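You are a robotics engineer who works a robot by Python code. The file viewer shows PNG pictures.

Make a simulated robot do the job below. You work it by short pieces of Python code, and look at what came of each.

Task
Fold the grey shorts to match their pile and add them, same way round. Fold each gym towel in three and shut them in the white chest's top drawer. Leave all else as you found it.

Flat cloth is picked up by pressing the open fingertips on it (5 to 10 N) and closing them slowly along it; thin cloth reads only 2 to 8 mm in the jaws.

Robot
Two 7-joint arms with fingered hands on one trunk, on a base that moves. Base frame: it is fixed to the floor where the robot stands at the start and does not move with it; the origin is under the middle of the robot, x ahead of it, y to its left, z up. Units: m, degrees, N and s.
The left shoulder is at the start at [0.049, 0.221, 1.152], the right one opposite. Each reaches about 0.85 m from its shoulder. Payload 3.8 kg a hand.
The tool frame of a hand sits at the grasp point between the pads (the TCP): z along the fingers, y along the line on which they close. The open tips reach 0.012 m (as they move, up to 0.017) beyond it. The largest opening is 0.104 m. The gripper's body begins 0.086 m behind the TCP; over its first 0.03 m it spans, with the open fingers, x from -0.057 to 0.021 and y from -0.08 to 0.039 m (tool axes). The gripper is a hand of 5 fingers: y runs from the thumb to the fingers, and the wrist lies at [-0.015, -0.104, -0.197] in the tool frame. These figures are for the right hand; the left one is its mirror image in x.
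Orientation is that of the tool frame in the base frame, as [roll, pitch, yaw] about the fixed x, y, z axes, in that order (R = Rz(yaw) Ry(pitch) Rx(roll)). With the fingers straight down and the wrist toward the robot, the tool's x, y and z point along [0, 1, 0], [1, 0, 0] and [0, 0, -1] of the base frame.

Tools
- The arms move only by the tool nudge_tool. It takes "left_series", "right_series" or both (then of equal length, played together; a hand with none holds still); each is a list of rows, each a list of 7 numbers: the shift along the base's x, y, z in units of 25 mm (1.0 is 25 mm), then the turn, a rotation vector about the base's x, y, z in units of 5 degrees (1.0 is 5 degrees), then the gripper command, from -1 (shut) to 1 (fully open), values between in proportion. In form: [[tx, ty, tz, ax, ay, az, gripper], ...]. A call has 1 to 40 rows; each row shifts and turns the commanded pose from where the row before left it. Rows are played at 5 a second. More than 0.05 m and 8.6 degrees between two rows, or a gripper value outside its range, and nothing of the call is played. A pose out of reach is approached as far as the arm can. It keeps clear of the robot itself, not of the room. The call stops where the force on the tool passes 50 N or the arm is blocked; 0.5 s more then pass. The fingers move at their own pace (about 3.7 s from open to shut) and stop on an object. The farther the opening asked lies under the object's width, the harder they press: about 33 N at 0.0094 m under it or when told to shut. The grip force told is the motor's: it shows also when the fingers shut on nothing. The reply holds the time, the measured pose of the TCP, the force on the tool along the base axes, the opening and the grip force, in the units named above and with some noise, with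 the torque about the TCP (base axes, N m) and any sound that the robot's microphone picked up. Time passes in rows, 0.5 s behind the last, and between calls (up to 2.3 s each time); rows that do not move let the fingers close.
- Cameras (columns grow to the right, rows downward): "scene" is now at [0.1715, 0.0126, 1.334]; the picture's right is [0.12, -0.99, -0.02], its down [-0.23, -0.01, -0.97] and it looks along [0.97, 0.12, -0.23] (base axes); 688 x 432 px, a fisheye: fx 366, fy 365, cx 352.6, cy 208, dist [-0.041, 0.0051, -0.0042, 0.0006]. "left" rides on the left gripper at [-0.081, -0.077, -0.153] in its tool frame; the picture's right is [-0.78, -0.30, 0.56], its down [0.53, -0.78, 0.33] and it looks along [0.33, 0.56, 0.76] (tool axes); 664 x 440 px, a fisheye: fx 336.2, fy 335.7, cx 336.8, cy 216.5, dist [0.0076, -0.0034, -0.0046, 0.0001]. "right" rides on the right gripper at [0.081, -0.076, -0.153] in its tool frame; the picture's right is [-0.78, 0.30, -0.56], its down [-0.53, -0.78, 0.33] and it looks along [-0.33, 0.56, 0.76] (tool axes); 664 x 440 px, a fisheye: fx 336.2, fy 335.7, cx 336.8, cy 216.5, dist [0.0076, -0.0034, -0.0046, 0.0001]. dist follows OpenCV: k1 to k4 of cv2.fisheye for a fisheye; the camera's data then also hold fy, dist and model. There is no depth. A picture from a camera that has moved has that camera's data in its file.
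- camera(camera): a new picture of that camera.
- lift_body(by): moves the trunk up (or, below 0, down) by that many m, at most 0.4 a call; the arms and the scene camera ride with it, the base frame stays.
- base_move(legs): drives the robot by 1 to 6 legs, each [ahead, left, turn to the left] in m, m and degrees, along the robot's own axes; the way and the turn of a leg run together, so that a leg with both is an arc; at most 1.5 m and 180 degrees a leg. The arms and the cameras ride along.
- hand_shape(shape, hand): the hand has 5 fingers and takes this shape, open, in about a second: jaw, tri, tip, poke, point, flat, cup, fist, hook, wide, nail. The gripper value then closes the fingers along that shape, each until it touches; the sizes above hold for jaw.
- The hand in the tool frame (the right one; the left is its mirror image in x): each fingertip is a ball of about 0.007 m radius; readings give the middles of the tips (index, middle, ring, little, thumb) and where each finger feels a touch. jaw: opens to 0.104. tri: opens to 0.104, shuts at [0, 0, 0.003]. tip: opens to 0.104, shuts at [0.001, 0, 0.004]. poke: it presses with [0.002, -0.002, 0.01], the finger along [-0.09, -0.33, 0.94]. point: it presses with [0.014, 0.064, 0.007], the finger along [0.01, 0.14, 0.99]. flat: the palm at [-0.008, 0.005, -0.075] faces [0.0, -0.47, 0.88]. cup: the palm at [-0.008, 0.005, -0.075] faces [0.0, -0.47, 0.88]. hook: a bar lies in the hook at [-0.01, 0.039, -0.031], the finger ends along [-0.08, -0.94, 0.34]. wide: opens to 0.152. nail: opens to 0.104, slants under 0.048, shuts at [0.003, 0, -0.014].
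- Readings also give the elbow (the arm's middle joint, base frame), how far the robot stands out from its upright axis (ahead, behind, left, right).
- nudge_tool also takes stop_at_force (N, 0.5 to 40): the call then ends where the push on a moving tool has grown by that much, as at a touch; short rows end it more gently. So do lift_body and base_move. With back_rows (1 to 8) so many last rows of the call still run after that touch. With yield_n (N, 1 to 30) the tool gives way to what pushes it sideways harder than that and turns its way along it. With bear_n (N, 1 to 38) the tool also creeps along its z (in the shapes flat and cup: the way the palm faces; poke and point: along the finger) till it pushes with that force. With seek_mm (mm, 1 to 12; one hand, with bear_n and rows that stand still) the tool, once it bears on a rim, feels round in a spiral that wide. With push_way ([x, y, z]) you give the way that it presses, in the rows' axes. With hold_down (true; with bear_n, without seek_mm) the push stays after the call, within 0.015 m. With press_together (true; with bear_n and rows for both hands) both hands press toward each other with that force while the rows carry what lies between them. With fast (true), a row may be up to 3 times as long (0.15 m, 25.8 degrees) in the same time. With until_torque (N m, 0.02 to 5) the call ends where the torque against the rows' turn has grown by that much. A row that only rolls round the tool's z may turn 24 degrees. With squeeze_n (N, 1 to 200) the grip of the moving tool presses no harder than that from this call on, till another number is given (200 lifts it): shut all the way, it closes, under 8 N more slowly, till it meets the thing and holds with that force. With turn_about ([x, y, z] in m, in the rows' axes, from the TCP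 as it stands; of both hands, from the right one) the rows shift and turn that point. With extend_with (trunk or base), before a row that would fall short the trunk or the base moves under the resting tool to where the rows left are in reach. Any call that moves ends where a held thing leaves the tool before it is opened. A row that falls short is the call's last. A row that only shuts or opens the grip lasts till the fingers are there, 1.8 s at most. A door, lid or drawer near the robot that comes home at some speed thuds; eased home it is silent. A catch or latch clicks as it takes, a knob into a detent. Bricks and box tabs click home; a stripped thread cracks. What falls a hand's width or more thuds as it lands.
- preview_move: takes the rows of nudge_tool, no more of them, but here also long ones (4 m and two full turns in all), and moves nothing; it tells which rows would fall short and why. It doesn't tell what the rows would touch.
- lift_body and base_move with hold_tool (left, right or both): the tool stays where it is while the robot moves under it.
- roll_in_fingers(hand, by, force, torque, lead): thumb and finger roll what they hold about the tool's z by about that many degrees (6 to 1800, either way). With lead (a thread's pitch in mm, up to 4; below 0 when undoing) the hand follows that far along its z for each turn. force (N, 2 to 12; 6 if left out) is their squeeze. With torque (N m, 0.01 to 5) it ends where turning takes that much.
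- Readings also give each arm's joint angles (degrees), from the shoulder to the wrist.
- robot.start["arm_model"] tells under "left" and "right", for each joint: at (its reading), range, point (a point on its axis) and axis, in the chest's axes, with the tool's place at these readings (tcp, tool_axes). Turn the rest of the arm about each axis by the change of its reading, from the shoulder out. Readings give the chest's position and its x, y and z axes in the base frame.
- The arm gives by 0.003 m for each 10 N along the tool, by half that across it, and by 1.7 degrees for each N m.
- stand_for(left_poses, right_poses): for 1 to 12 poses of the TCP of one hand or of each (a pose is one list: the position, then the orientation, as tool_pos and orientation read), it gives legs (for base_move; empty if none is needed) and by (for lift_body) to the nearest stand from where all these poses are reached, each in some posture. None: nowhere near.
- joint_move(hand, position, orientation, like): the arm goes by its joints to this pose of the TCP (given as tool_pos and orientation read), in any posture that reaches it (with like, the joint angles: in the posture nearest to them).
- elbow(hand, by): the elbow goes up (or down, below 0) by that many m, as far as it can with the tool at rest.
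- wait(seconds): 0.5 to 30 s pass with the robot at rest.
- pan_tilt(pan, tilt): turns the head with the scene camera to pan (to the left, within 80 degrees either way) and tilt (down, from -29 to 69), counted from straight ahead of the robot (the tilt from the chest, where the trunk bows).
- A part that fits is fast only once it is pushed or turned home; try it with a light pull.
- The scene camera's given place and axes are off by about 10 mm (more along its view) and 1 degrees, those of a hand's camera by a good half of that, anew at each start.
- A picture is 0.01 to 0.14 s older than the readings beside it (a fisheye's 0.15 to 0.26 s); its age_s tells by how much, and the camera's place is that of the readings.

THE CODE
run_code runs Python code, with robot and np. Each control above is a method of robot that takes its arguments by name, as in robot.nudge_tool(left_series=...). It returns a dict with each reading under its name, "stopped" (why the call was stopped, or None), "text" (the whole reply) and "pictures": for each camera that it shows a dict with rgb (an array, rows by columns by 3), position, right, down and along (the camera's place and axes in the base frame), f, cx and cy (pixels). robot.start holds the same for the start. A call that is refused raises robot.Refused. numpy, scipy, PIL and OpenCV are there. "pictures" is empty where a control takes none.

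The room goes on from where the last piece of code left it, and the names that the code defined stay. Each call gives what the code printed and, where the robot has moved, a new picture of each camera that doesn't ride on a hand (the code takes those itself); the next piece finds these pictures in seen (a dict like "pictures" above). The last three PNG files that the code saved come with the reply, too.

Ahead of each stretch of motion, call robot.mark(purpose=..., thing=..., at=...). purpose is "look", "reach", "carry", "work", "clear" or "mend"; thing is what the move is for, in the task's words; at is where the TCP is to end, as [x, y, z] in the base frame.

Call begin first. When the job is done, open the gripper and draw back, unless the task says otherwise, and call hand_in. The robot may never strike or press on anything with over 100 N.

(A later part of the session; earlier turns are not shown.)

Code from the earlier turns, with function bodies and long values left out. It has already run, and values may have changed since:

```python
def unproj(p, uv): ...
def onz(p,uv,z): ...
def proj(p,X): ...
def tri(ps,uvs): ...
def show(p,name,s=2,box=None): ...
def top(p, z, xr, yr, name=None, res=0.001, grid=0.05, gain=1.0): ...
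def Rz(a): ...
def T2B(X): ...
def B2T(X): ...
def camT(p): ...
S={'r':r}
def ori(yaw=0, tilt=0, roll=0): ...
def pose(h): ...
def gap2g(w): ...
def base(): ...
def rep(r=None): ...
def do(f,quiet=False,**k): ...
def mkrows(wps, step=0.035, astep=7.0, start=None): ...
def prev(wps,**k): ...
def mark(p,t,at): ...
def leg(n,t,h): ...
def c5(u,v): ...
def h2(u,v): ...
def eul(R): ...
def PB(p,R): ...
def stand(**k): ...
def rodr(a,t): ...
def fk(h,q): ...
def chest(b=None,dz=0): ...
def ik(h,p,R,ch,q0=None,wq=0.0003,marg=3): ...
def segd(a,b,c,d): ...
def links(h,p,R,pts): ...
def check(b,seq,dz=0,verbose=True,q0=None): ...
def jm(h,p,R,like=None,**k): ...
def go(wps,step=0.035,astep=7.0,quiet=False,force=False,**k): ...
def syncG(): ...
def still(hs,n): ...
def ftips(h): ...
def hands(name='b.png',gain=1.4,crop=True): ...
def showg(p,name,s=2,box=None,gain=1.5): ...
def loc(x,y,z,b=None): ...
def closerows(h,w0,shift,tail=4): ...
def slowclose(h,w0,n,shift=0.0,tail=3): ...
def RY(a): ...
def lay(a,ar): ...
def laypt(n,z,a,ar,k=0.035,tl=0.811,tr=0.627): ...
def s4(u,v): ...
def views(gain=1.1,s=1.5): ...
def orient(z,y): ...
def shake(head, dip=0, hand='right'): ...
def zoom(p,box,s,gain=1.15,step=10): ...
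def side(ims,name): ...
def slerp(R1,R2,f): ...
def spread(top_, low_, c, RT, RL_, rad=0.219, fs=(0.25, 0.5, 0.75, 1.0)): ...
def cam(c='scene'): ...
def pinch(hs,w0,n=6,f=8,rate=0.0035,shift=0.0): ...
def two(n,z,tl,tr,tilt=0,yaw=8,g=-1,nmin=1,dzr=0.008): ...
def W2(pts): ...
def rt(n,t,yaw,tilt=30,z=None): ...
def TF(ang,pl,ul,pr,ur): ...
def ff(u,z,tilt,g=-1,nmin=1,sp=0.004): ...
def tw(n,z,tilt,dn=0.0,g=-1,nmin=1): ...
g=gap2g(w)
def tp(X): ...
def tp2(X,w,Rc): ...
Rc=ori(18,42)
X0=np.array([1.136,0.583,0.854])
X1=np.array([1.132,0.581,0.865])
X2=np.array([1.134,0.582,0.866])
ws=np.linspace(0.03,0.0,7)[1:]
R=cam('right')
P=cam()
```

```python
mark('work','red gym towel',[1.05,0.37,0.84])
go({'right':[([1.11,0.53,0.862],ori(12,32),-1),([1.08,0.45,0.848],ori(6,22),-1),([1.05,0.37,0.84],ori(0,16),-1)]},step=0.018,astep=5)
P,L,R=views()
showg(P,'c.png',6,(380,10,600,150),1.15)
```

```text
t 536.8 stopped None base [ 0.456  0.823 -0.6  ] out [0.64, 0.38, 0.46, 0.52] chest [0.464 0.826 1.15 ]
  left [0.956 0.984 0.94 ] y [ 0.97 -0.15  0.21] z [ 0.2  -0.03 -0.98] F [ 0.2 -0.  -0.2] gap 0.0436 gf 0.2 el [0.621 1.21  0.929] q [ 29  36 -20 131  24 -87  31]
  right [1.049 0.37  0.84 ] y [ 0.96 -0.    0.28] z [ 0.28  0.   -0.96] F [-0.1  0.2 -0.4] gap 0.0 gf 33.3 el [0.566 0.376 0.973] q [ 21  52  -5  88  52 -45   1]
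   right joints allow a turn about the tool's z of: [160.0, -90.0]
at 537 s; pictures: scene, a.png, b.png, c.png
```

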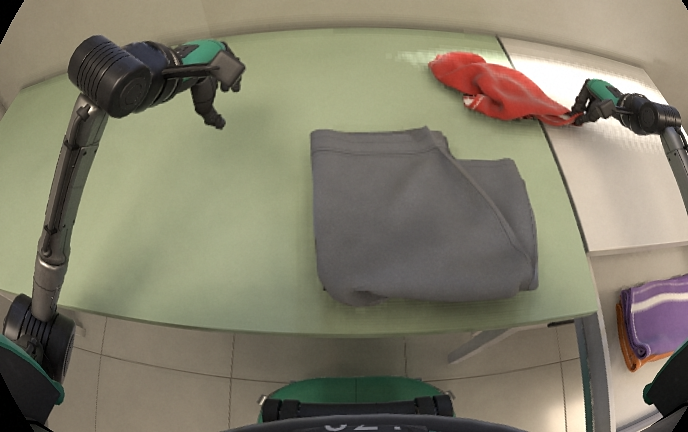

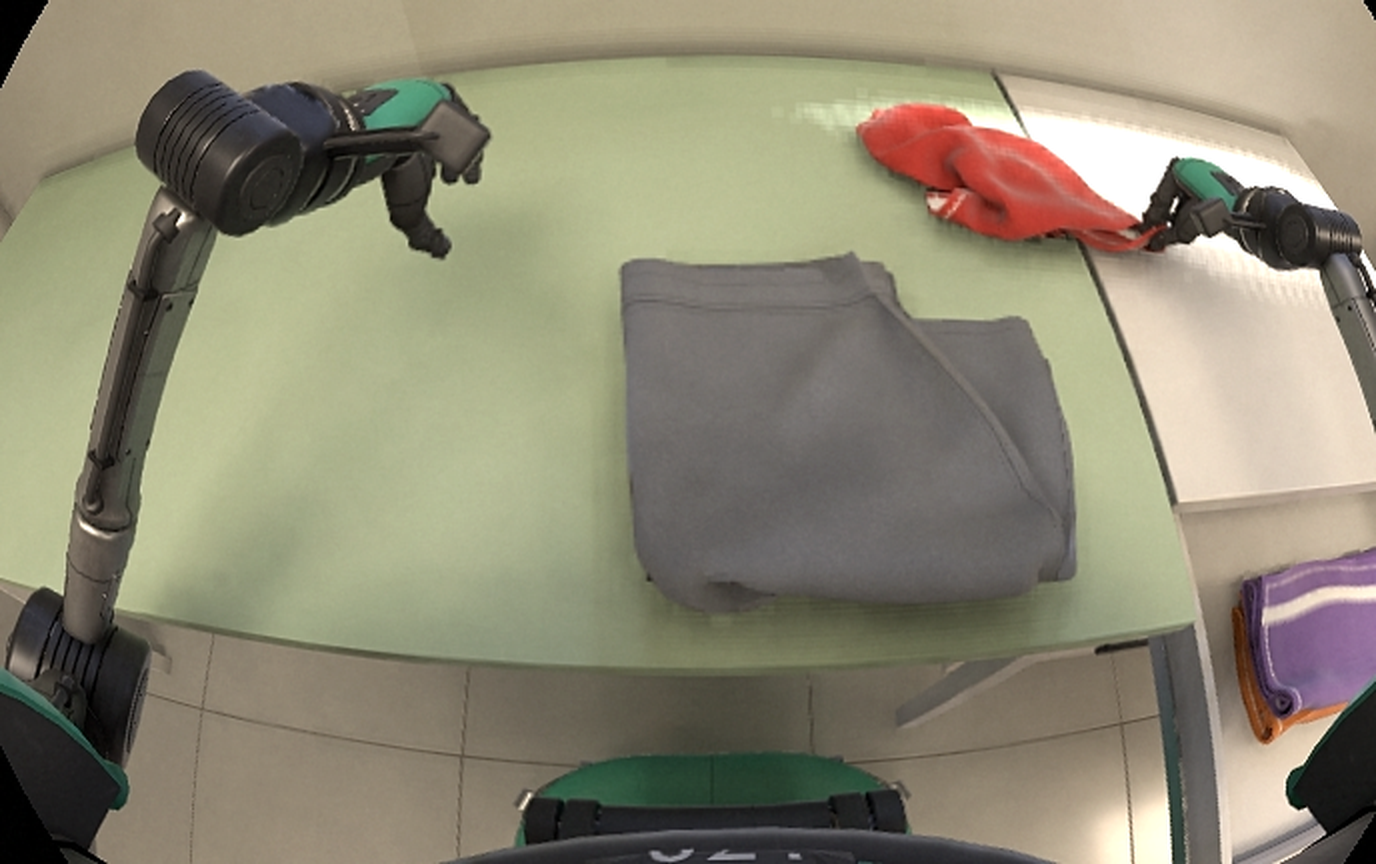

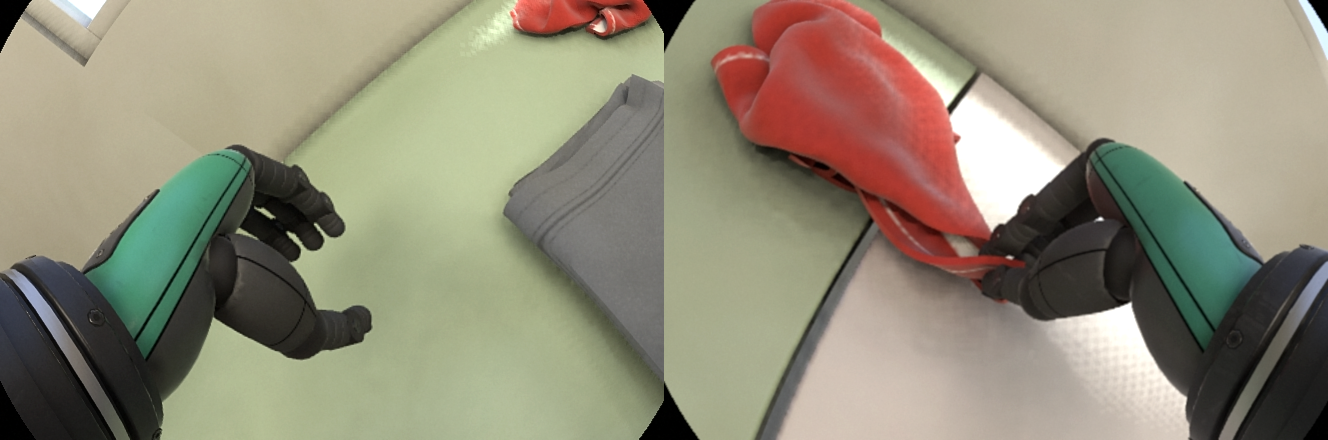

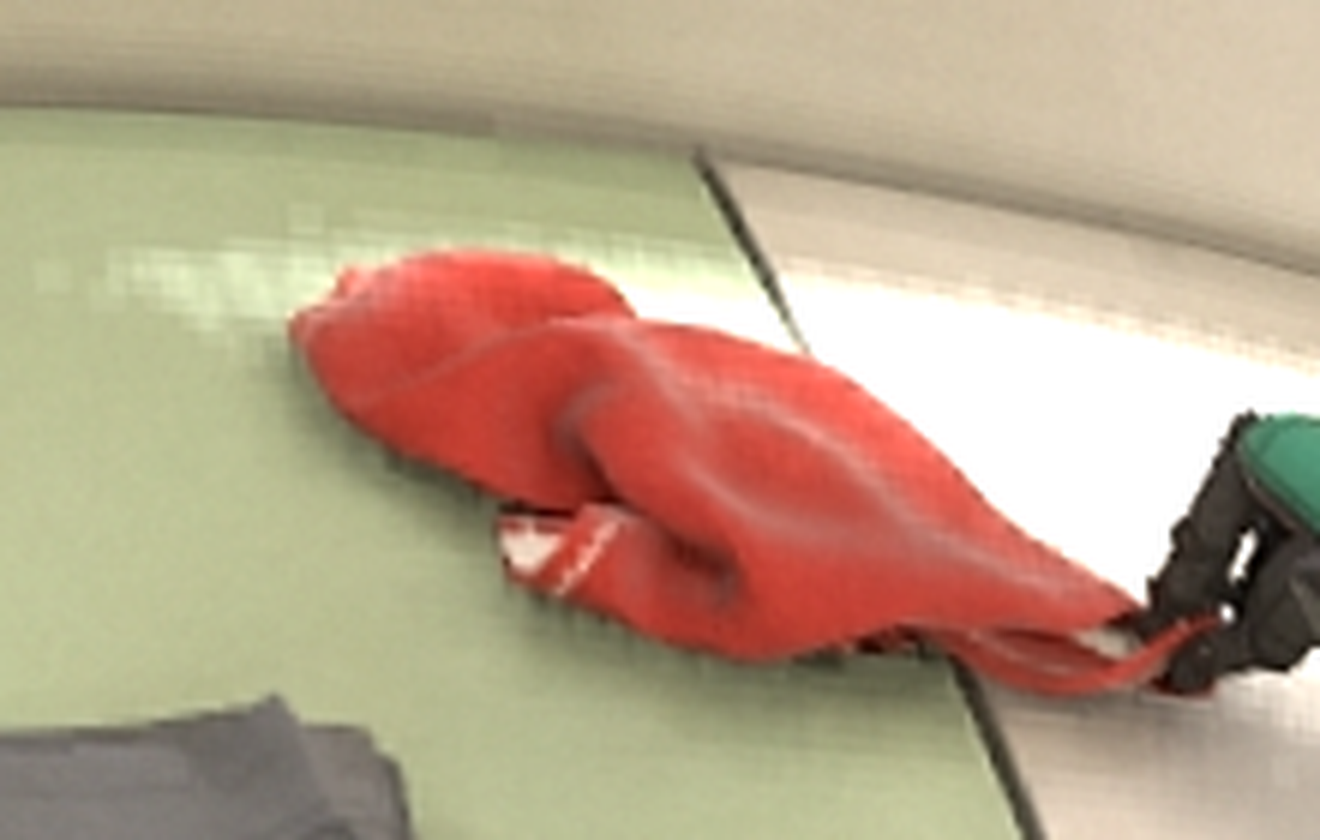

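```python
print(onz(P,[(380+505/6,10+575/6),(380+560/6,10+595/6),(380+750/6,10+660/6),(380+950/6,10+660/6)],0.805))
mark('reach','red gym towel',[1.07,0.68,0.88])
g=gap2g(0.046)
w={'left':[([1.0,0.85,0.94],ori(-20,12),g),([1.06,0.715,0.905],ori(-32,14),g)]}
go(w,step=0.035)
P,L,R=views()
side([zoom(L,(330,60,570,300),4)],'a.png')
side([zoom(R,(30,10,270,250),4)],'c.png')
```

```text
[[1.102 0.605 0.805]
 [1.094 0.588 0.805]
 [1.069 0.528 0.805]
 [1.077 0.449 0.805]]
t 539.8 stopped None base [ 0.456  0.823 -0.6  ] out [0.67, 0.38, 0.32, 0.51] chest [0.464 0.827 1.15 ]
  left [1.06  0.715 0.905] y [ 0.82 -0.52  0.24] z [ 0.2  -0.13 -0.97] F [ 0.3 -0.1 -0.1] gap 0.0452 gf 0.1 el [0.746 1.053 0.973] q [ 59   6 -51  84  24 -64  24]
  right [1.05  0.371 0.84 ] y [ 0.96 -0.    0.28] z [ 0.28  0.   -0.96] F [ 0.2  0.5 -0.3] gap 0.0 gf 33.3 el [0.566 0.376 0.973] q [ 21  52  -5  88  51 -45   1]
   left joints allow a turn about the tool's z of: [80.0, -90.0]
at 540 s; pictures: scene, b.png, a.png, c.png
```

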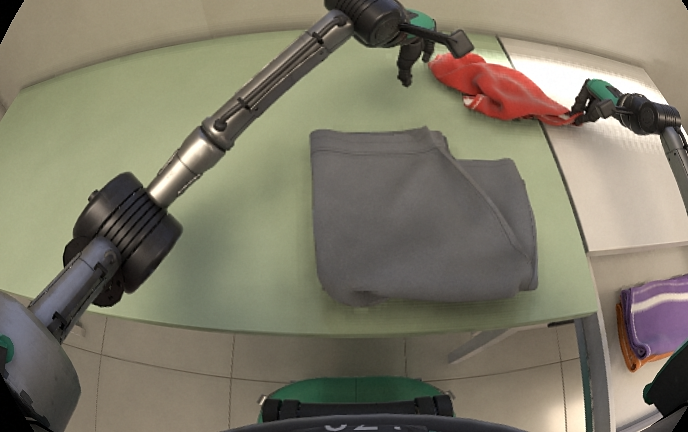

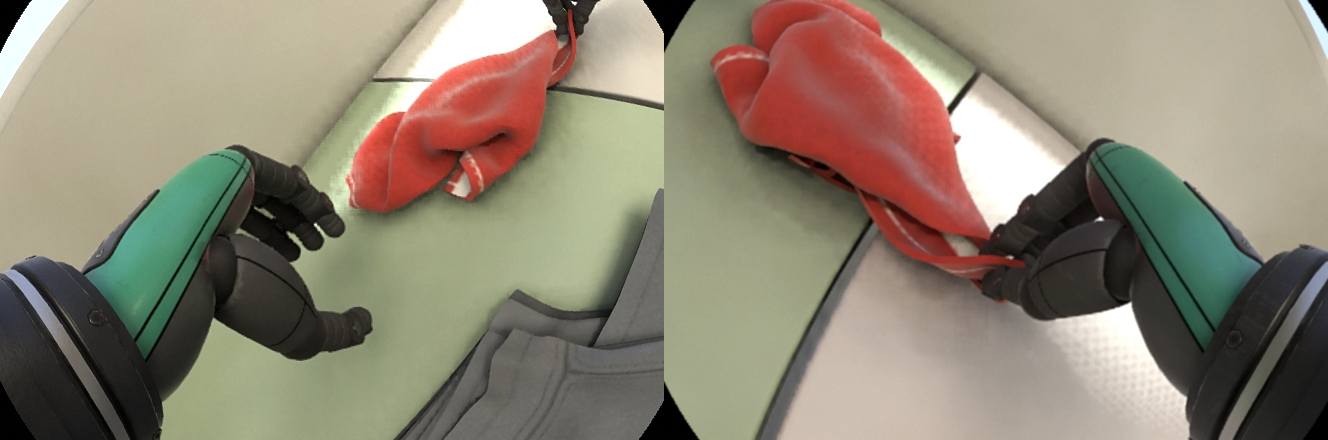

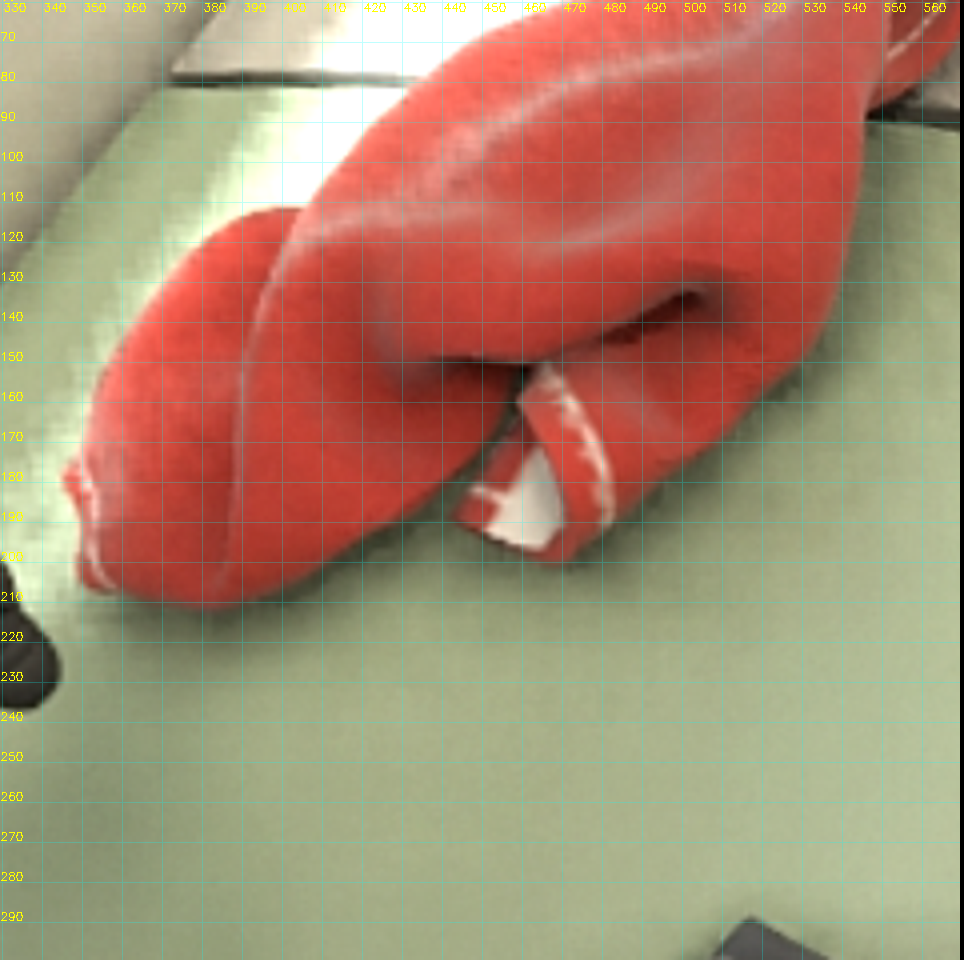

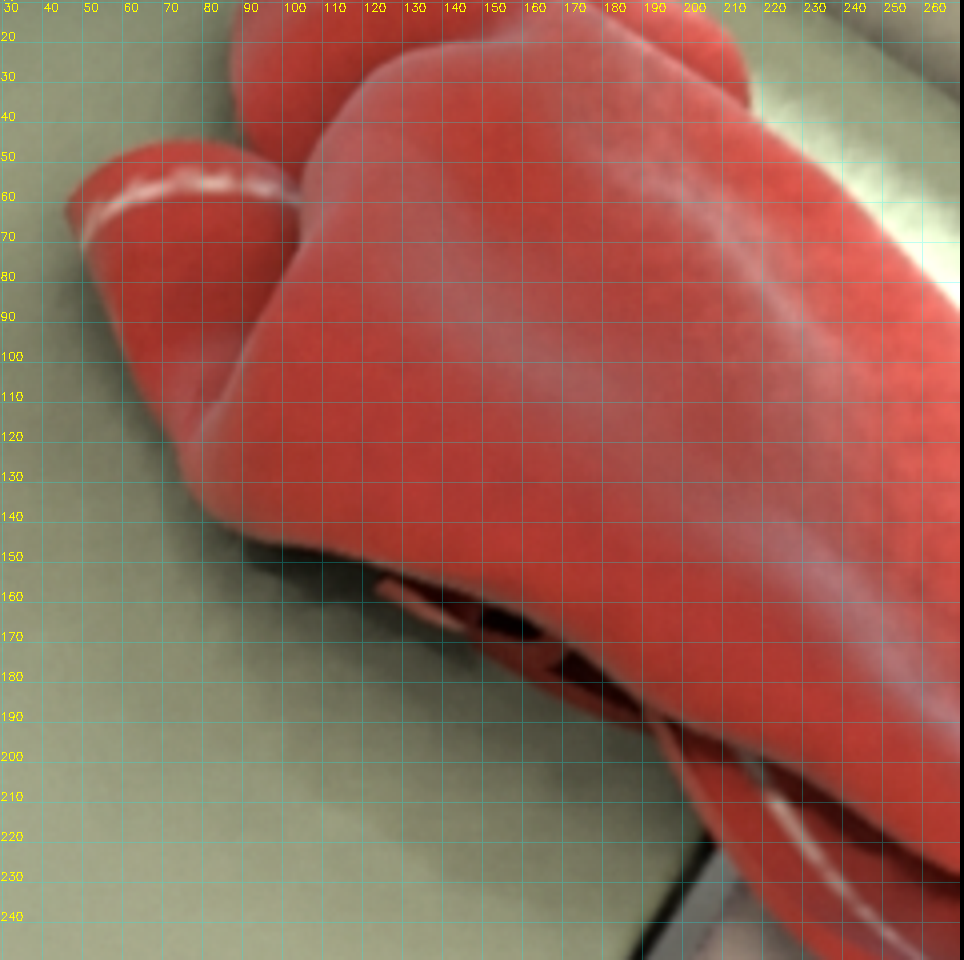

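```python
print('seam front',tri([L,R],[(481,190),(51,69)]),tri([L,P],[(481,190),(380+560/6,10+592/6)]))
print('seam back',tri([L,R],[(465,152),(103,60)]),tri([L,P],[(465,152),(380+618/6,10+515/6)]))
print('edge front',tri([L,R],[(468,198),(46,62)]))
print('groove end',tri([L,P],[(503,134),(380+738/6,10+590/6)]))
print('bottom bit',onz(L,[(444,188),(466,199),(448,182),(482,194),(528,148)],0.803))
top(L,0.815,(1.02,1.22),(0.48,0.70),'a.png',res=0.0003,grid=0.02,gain=1.1)
```

```text
seam front (array([1.075, 0.59 , 0.814]), [4.284960073033247, 5.596382482830414]) (array([1.047, 0.611, 0.849]), [0.9972841466030734, 0.3906912099696522])
seam back (array([1.101, 0.564, 0.825]), [2.397924539522372, 3.2680484506666834]) (array([1.064, 0.593, 0.866]), [0.39393448696193123, 0.16548714792163666])
edge front (array([1.082, 0.601, 0.812]), [2.0996858324971943, 2.6612936101694658])
groove end (array([1.062, 0.548, 0.84 ]), [1.956165388873439, 0.8305952742799969])
bottom bit [[1.116 0.595 0.803]
 [1.087 0.599 0.803]
 [1.116 0.587 0.803]
 [1.075 0.589 0.803]
 [1.055 0.531 0.803]]
at 540 s; pictures: a.png
```

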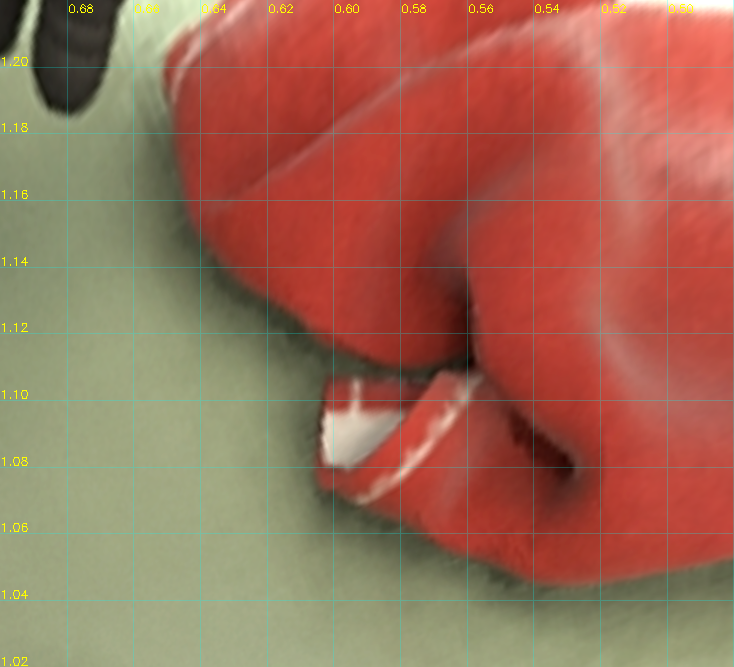

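```python
Ls=[cam('left') for i in range(4)]; La=dict(L); La['rgb']=np.mean([x['rgb'] for x in Ls],0).astype(np.uint8)
Ps=[cam() for i in range(4)]; Pa=dict(P); Pa['rgb']=np.mean([x['rgb'] for x in Ps],0).astype(np.uint8)
showg(La,'a.png',14,(430,145,500,210),1.3)
showg(Pa,'c.png',22,(455,85,500,120),1.3)
```

```text
at 540 s; pictures: a.png, c.png
```

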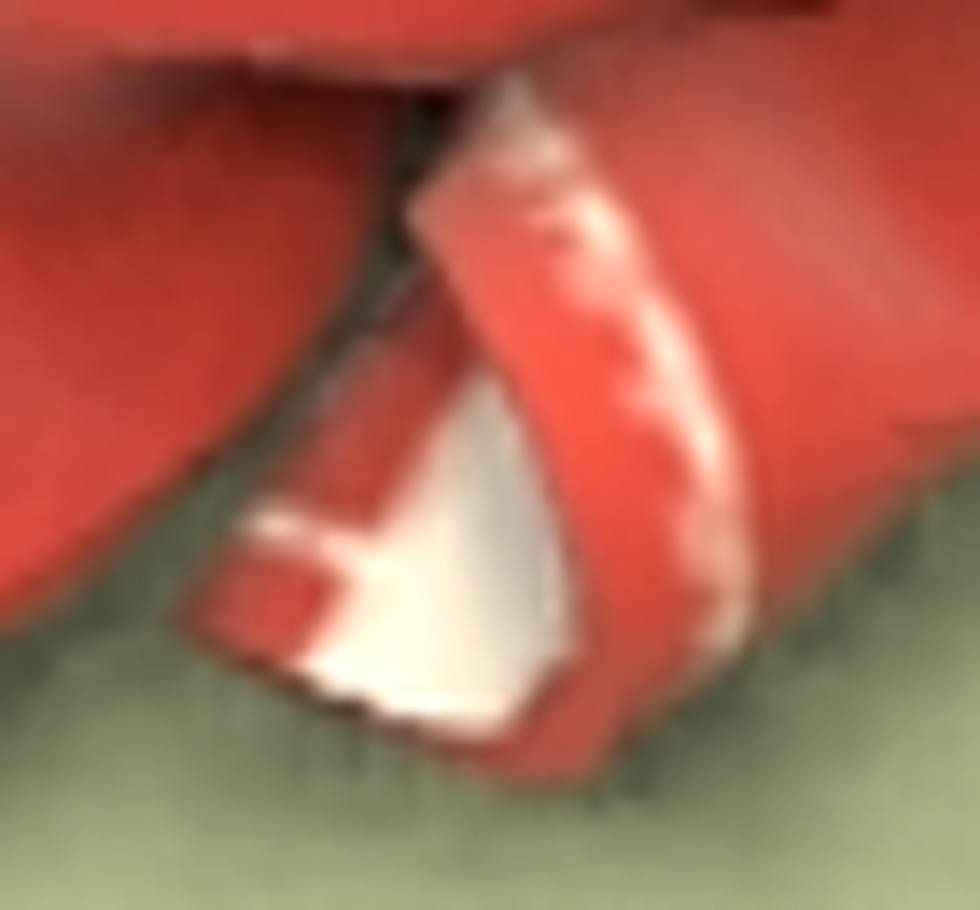

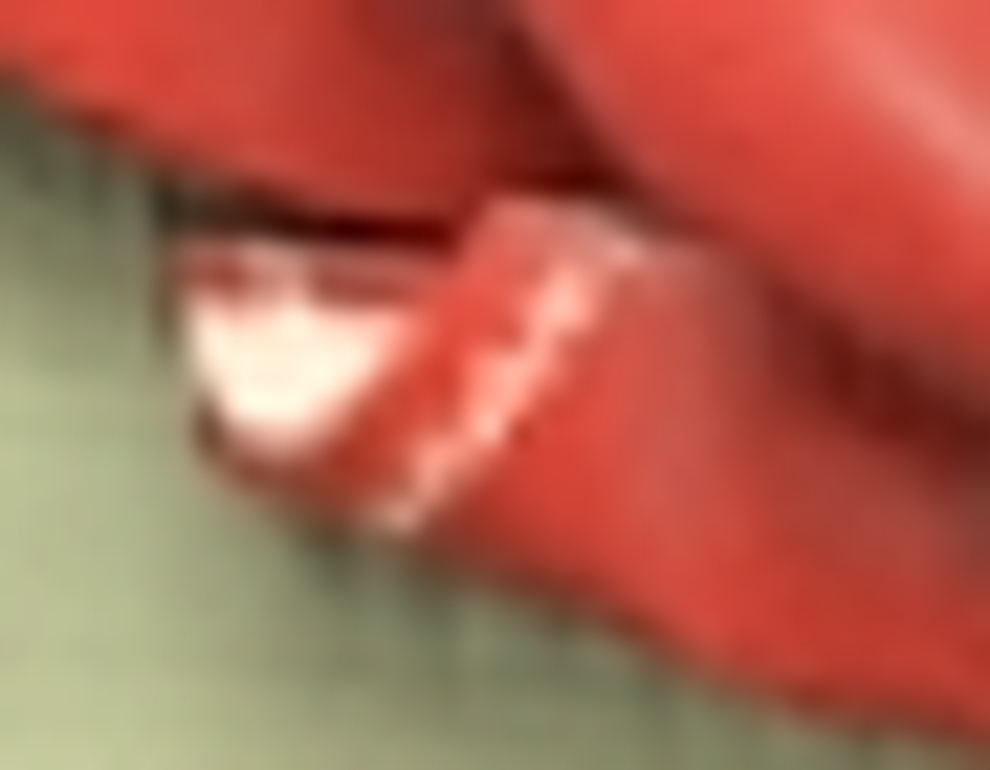

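```python
mark('reach','red gym towel',[1.077,0.584,0.812])
g=gap2g(0.034); Rl=ori(-22,13)
go({'left':[([1.062,0.62,0.885],Rl,g),([1.066,0.590,0.85],Rl,g,2)]},step=0.025,astep=5,quiet=True)
L=cam('left'); print(ftips('left'))
top(L,0.815,(1.02,1.22),(0.48,0.70),'a.png',res=0.0003,grid=0.02,gain=1.1)
showg(L,'c.png',5,(270,170,470,350),1.2); rep()
```

```text
[[1.085 0.576 0.851]
 [1.091 0.591 0.852]
 [1.099 0.607 0.855]
 [1.102 0.621 0.866]
 [1.043 0.599 0.84 ]]
t 541.6 stopped None base [ 0.456  0.823 -0.6  ] out [0.68, 0.38, 0.32, 0.52] chest [0.465 0.827 1.15 ]
  left [1.065 0.59  0.849] y [ 0.9  -0.37  0.22] z [ 0.21 -0.08 -0.97] F [ 0.2 -0.1 -0.2] gap 0.0356 gf 0.0 el [0.755 0.934 1.035] q [ 73 -16 -73  48  19 -54  52]
  right [1.05 0.37 0.84] y [ 0.96 -0.    0.28] z [ 0.28  0.   -0.96] F [-0.1  0.3  0. ] gap 0.0 gf 33.0 el [0.567 0.376 0.973] q [ 21  52  -5  88  51 -45   1]
   left joints allow a turn about the tool's z of: [50.0, -20.0]
at 542 s; pictures: scene, a.png, c.png
```

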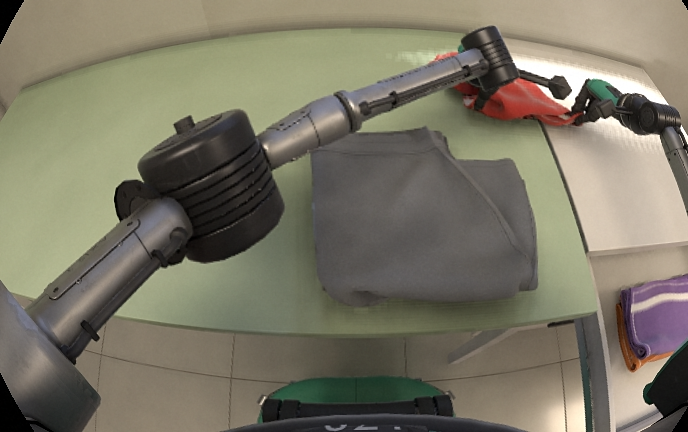

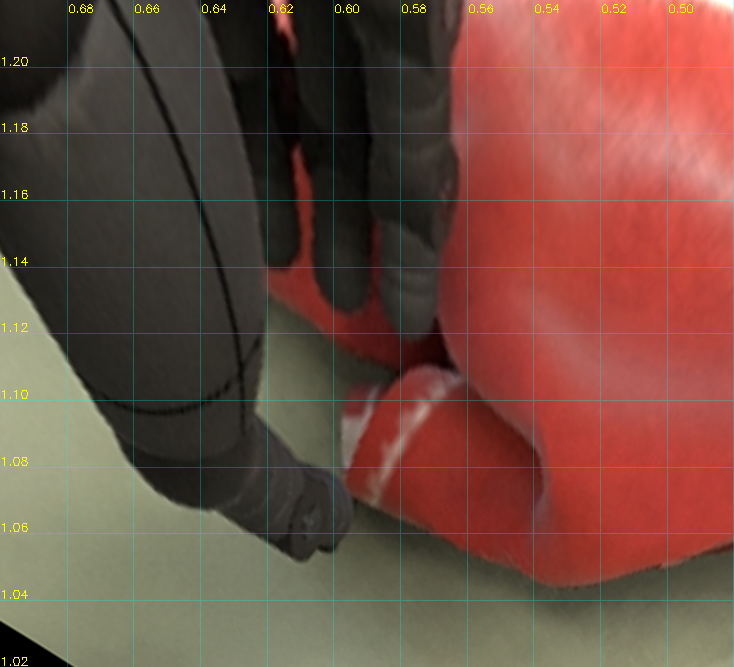

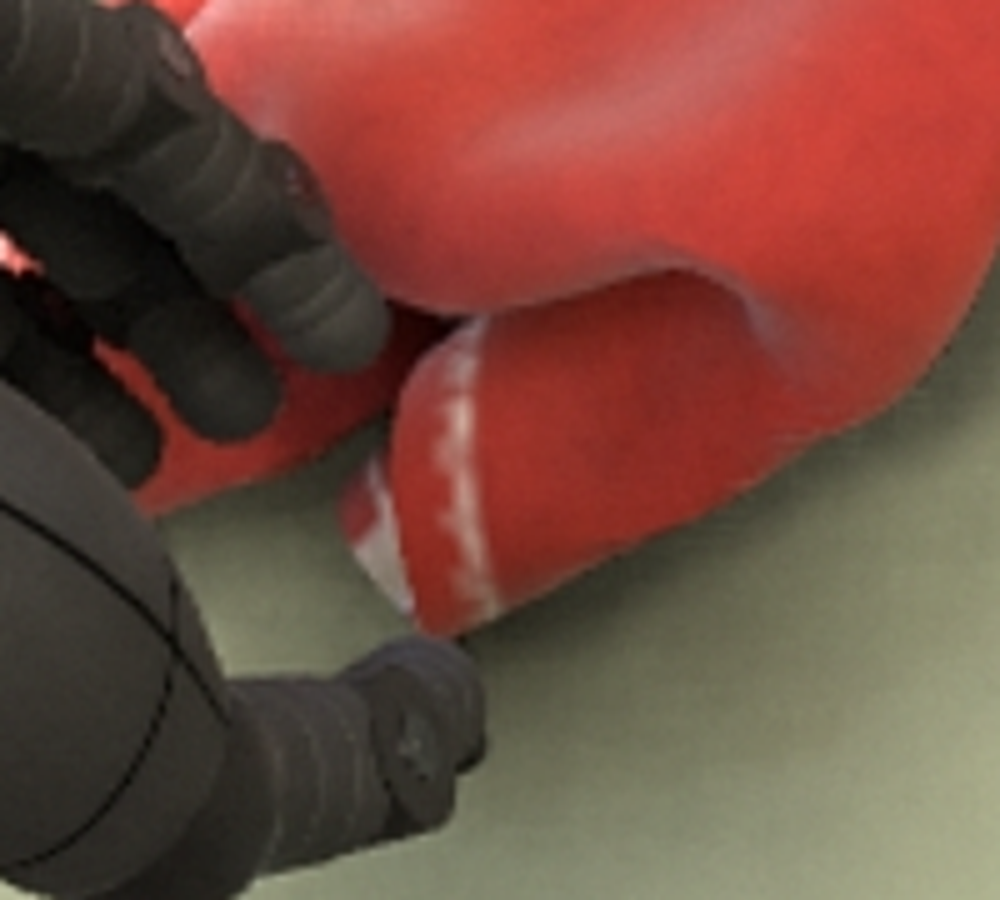

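```python
go({'left':[([1.068,0.581,0.833],Rl,g,2),([1.073,0.578,0.818],Rl,g,2)]},step=0.012,astep=5,quiet=True)
pinch(['left'],0.034,shift=0.4)
R=cam('right'); side([zoom(R,(20,10,240,230),4)],'a.png')
```

```text
['left_touch: [-, -, -, -, [-0.0029, -0.0277, 0.0114]]']
t 546.5 stopped stopped in row 2 (left hand): the held thing left the tool; the commanded pose is now the measured one base [ 0.456  0.823 -0.6  ] out [0.68, 0.38, 0.32, 0.52] chest [0.464 0.826 1.15 ]
  left [1.075 0.579 0.81 ] y [ 0.9  -0.37  0.24] z [ 0.23 -0.08 -0.97] F [ 1.5 -0.5  4.7] gap 0.031 gf 0.0 el [0.741 0.899 1.045] q [ 74 -24 -82  31  23 -42  55]
  right [1.05 0.37 0.84] y [ 0.96 -0.    0.28] z [ 0.28  0.   -0.96] F [ 0.1  0.4 -0.2] gap 0.0 gf 33.9 el [0.567 0.376 0.973] q [ 21  52  -5  88  51 -45   1]
   left_touch: [-, -, -, -, [-0.004, -0.0239, 0.0112]] | left joints allow a turn about the tool's z of: [20.0, 0.0] | stopped in row 2 (left hand): the held thing left the tool; the commanded pose is now the measured one
t 548.5 stopped None base [ 0.456  0.823 -0.6  ] out [0.67, 0.38, 0.32, 0.51] chest [0.464 0.827 1.15 ]
  left [1.075 0.579 0.809] y [ 0.9  -0.37  0.24] z [ 0.23 -0.09 -0.97] F [ 0.1 -0.1  7.9] gap 0.0 gf 33.3 el [0.74  0.899 1.045] q [ 74 -24 -82  30  23 -42  55]
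  right [1.049 0.37  0.841] y [ 0.96 -0.    0.28] z [ 0.28  0.   -0.96] F [-0.1  0.5 -0.4] gap 0.0 gf 32.7 el [0.567 0.376 0.973] q [ 21  52  -5  88  51 -45   1]
   left hand out of reach, approached as far as the arm can: row 2 (row 2: joint 2 at its end (1 is at the shoulder); short by 0.0 m and 0.0 degrees) | left joints allow a turn about the tool's z of: [20.0, 0.0]
left z [0.811] y: index 0.0054 mid 0.0045 thumb -0.0079
at 548 s; pictures: scene, c.png, a.png
```

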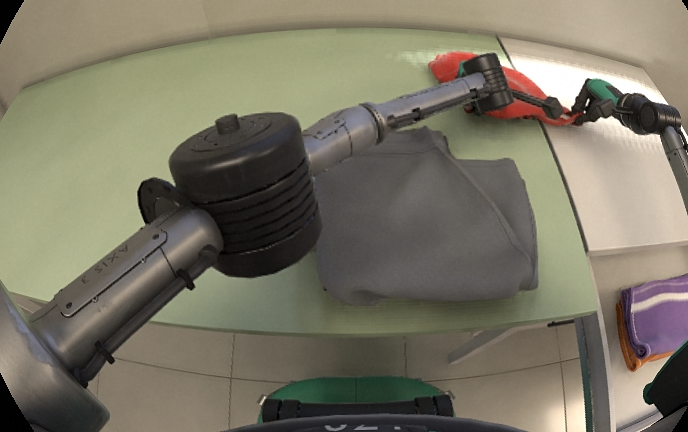

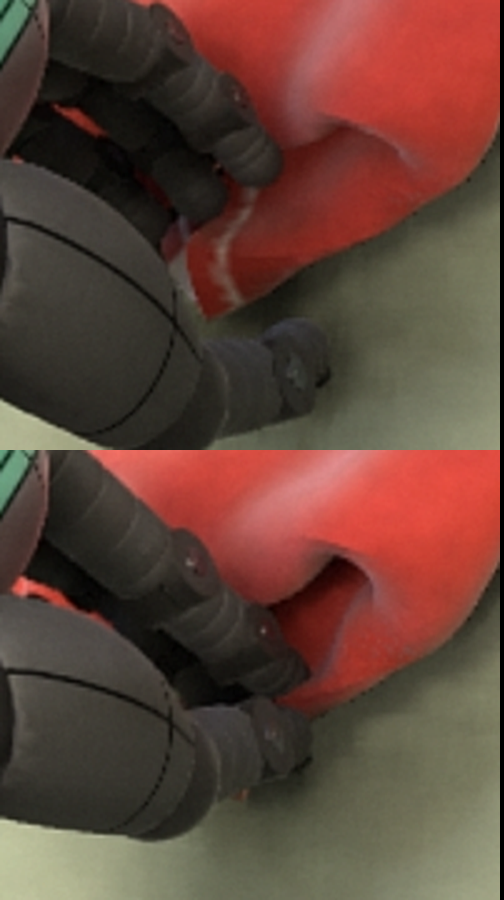

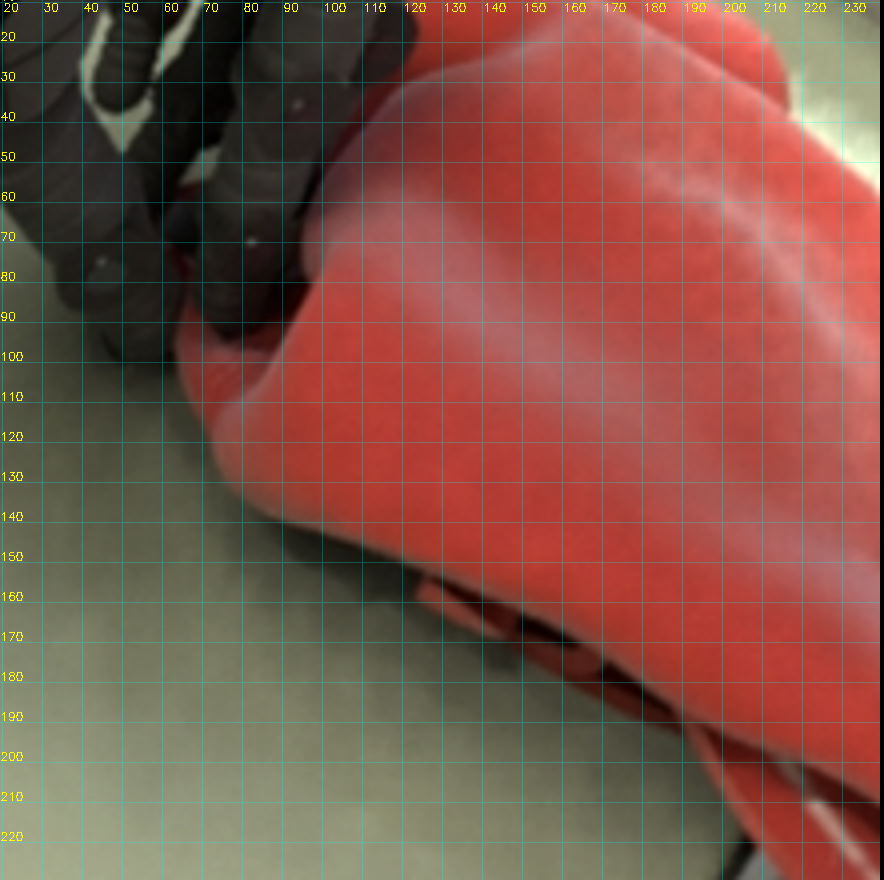

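```python
go({'left':[([1.072,0.585,0.842],ori(-24,15),-1,3)]},step=0.012,astep=5)
L=cam('left'); R=cam('right'); print(S['r']['left_fingertips'])
side([zoom(L,(270,190,450,370),5),zoom(R,(10,0,190,180),5)],'a.png')
```

```text
t 549.4 stopped None base [ 0.456  0.823 -0.6  ] out [0.67, 0.38, 0.32, 0.52] chest [0.465 0.826 1.15 ]
  left [1.073 0.585 0.837] y [ 0.88 -0.39  0.26] z [ 0.23 -0.1  -0.97] F [ 0.3 -0.3 -0.4] gap 0.0 gf 33.0 el [0.761 0.932 1.051] q [ 78 -16 -85  44  27 -46  57]
  right [1.05 0.37 0.84] y [ 0.96 -0.    0.28] z [ 0.28  0.   -0.96] F [-0.1  0.3 -0.5] gap 0.0 gf 32.9 el [0.567 0.376 0.973] q [ 21  52  -5  88  51 -45   1]
   left joints allow a turn about the tool's z of: [30.0, -10.0]
[[-0.0067, 0.0054, 0.005], [0.0134, 0.001, 0.0034], [0.028, 0.0005, 0.0008], [0.0436, 0.0011, -0.012], [-0.0004, -0.0079, 0.0032]]
at 549 s; pictures: scene, a.png
```

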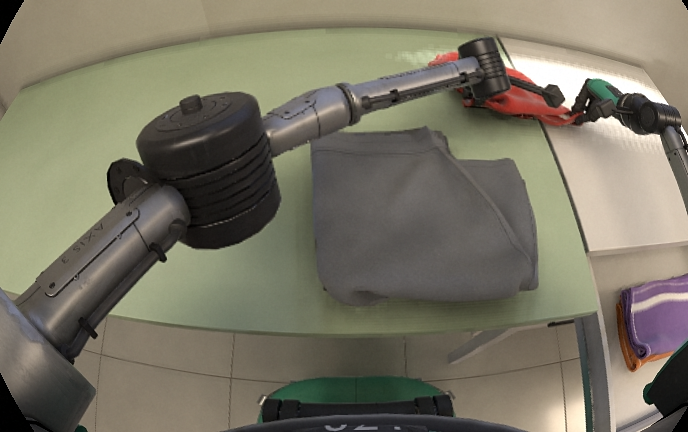

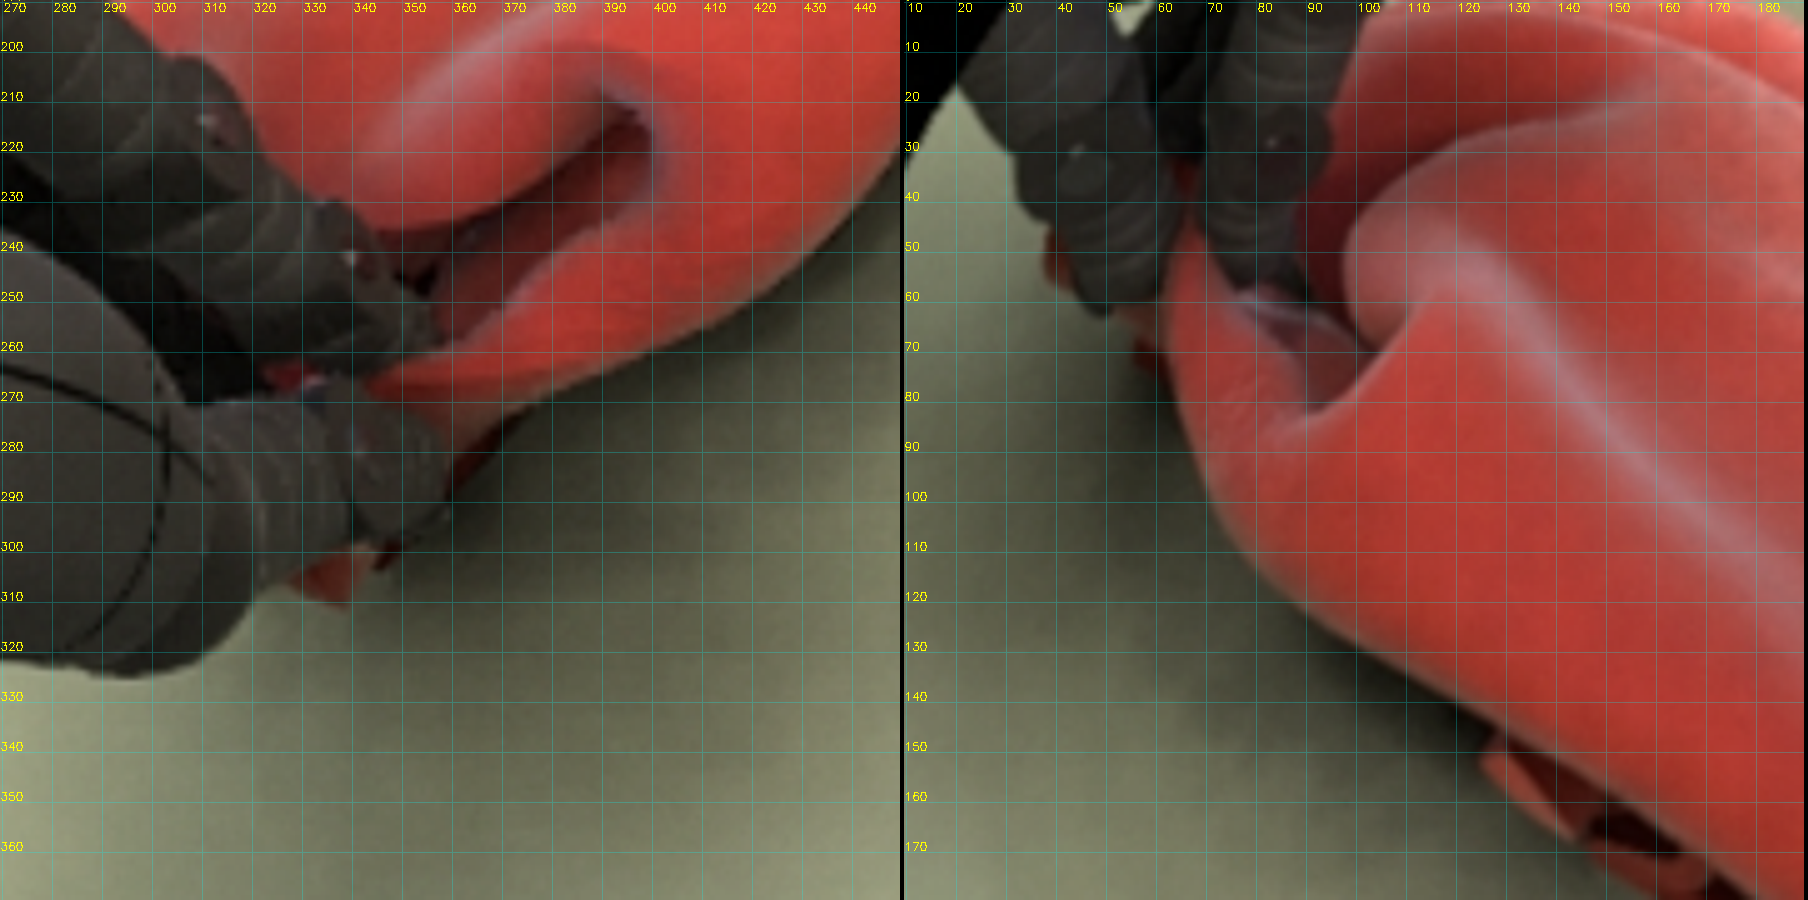

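```python
mark('work','red gym towel',[1.05,0.605,0.895])
go({'left':[([1.05,0.605,0.895],ori(-26,18),-1,5)],'right':[([1.04,0.372,0.875],ori(0,18),-1,5)]},step=0.015,astep=5)
P,L,R=views()
showg(P,'c.png',6,(400,10,620,150),1.15)
```

```text
t 550.9 stopped None base [ 0.456  0.823 -0.6  ] out [0.64, 0.38, 0.32, 0.53] chest [0.465 0.826 1.149]
  left [1.05  0.605 0.895] y [ 0.86 -0.41  0.31] z [ 0.27 -0.14 -0.95] F [ 0.8 -0.5 -0.4] gap 0.0 gf 33.3 el [0.786 0.992 1.07 ] q [ 83  -4 -87  68  28 -54  63]
  right [1.04  0.372 0.875] y [ 0.95 -0.    0.31] z [ 0.31  0.   -0.95] F [-0.5  0.7 -0.3] gap 0.0 gf 33.3 el [0.554 0.366 0.982] q [ 18  55  -1  94  52 -47   4]
   left joints allow a turn about the tool's z of: [40.0, -40.0] | right joints allow a turn about the tool's z of: [180.0, -110.0]
at 551 s; pictures: scene, a.png, b.png, c.png
```

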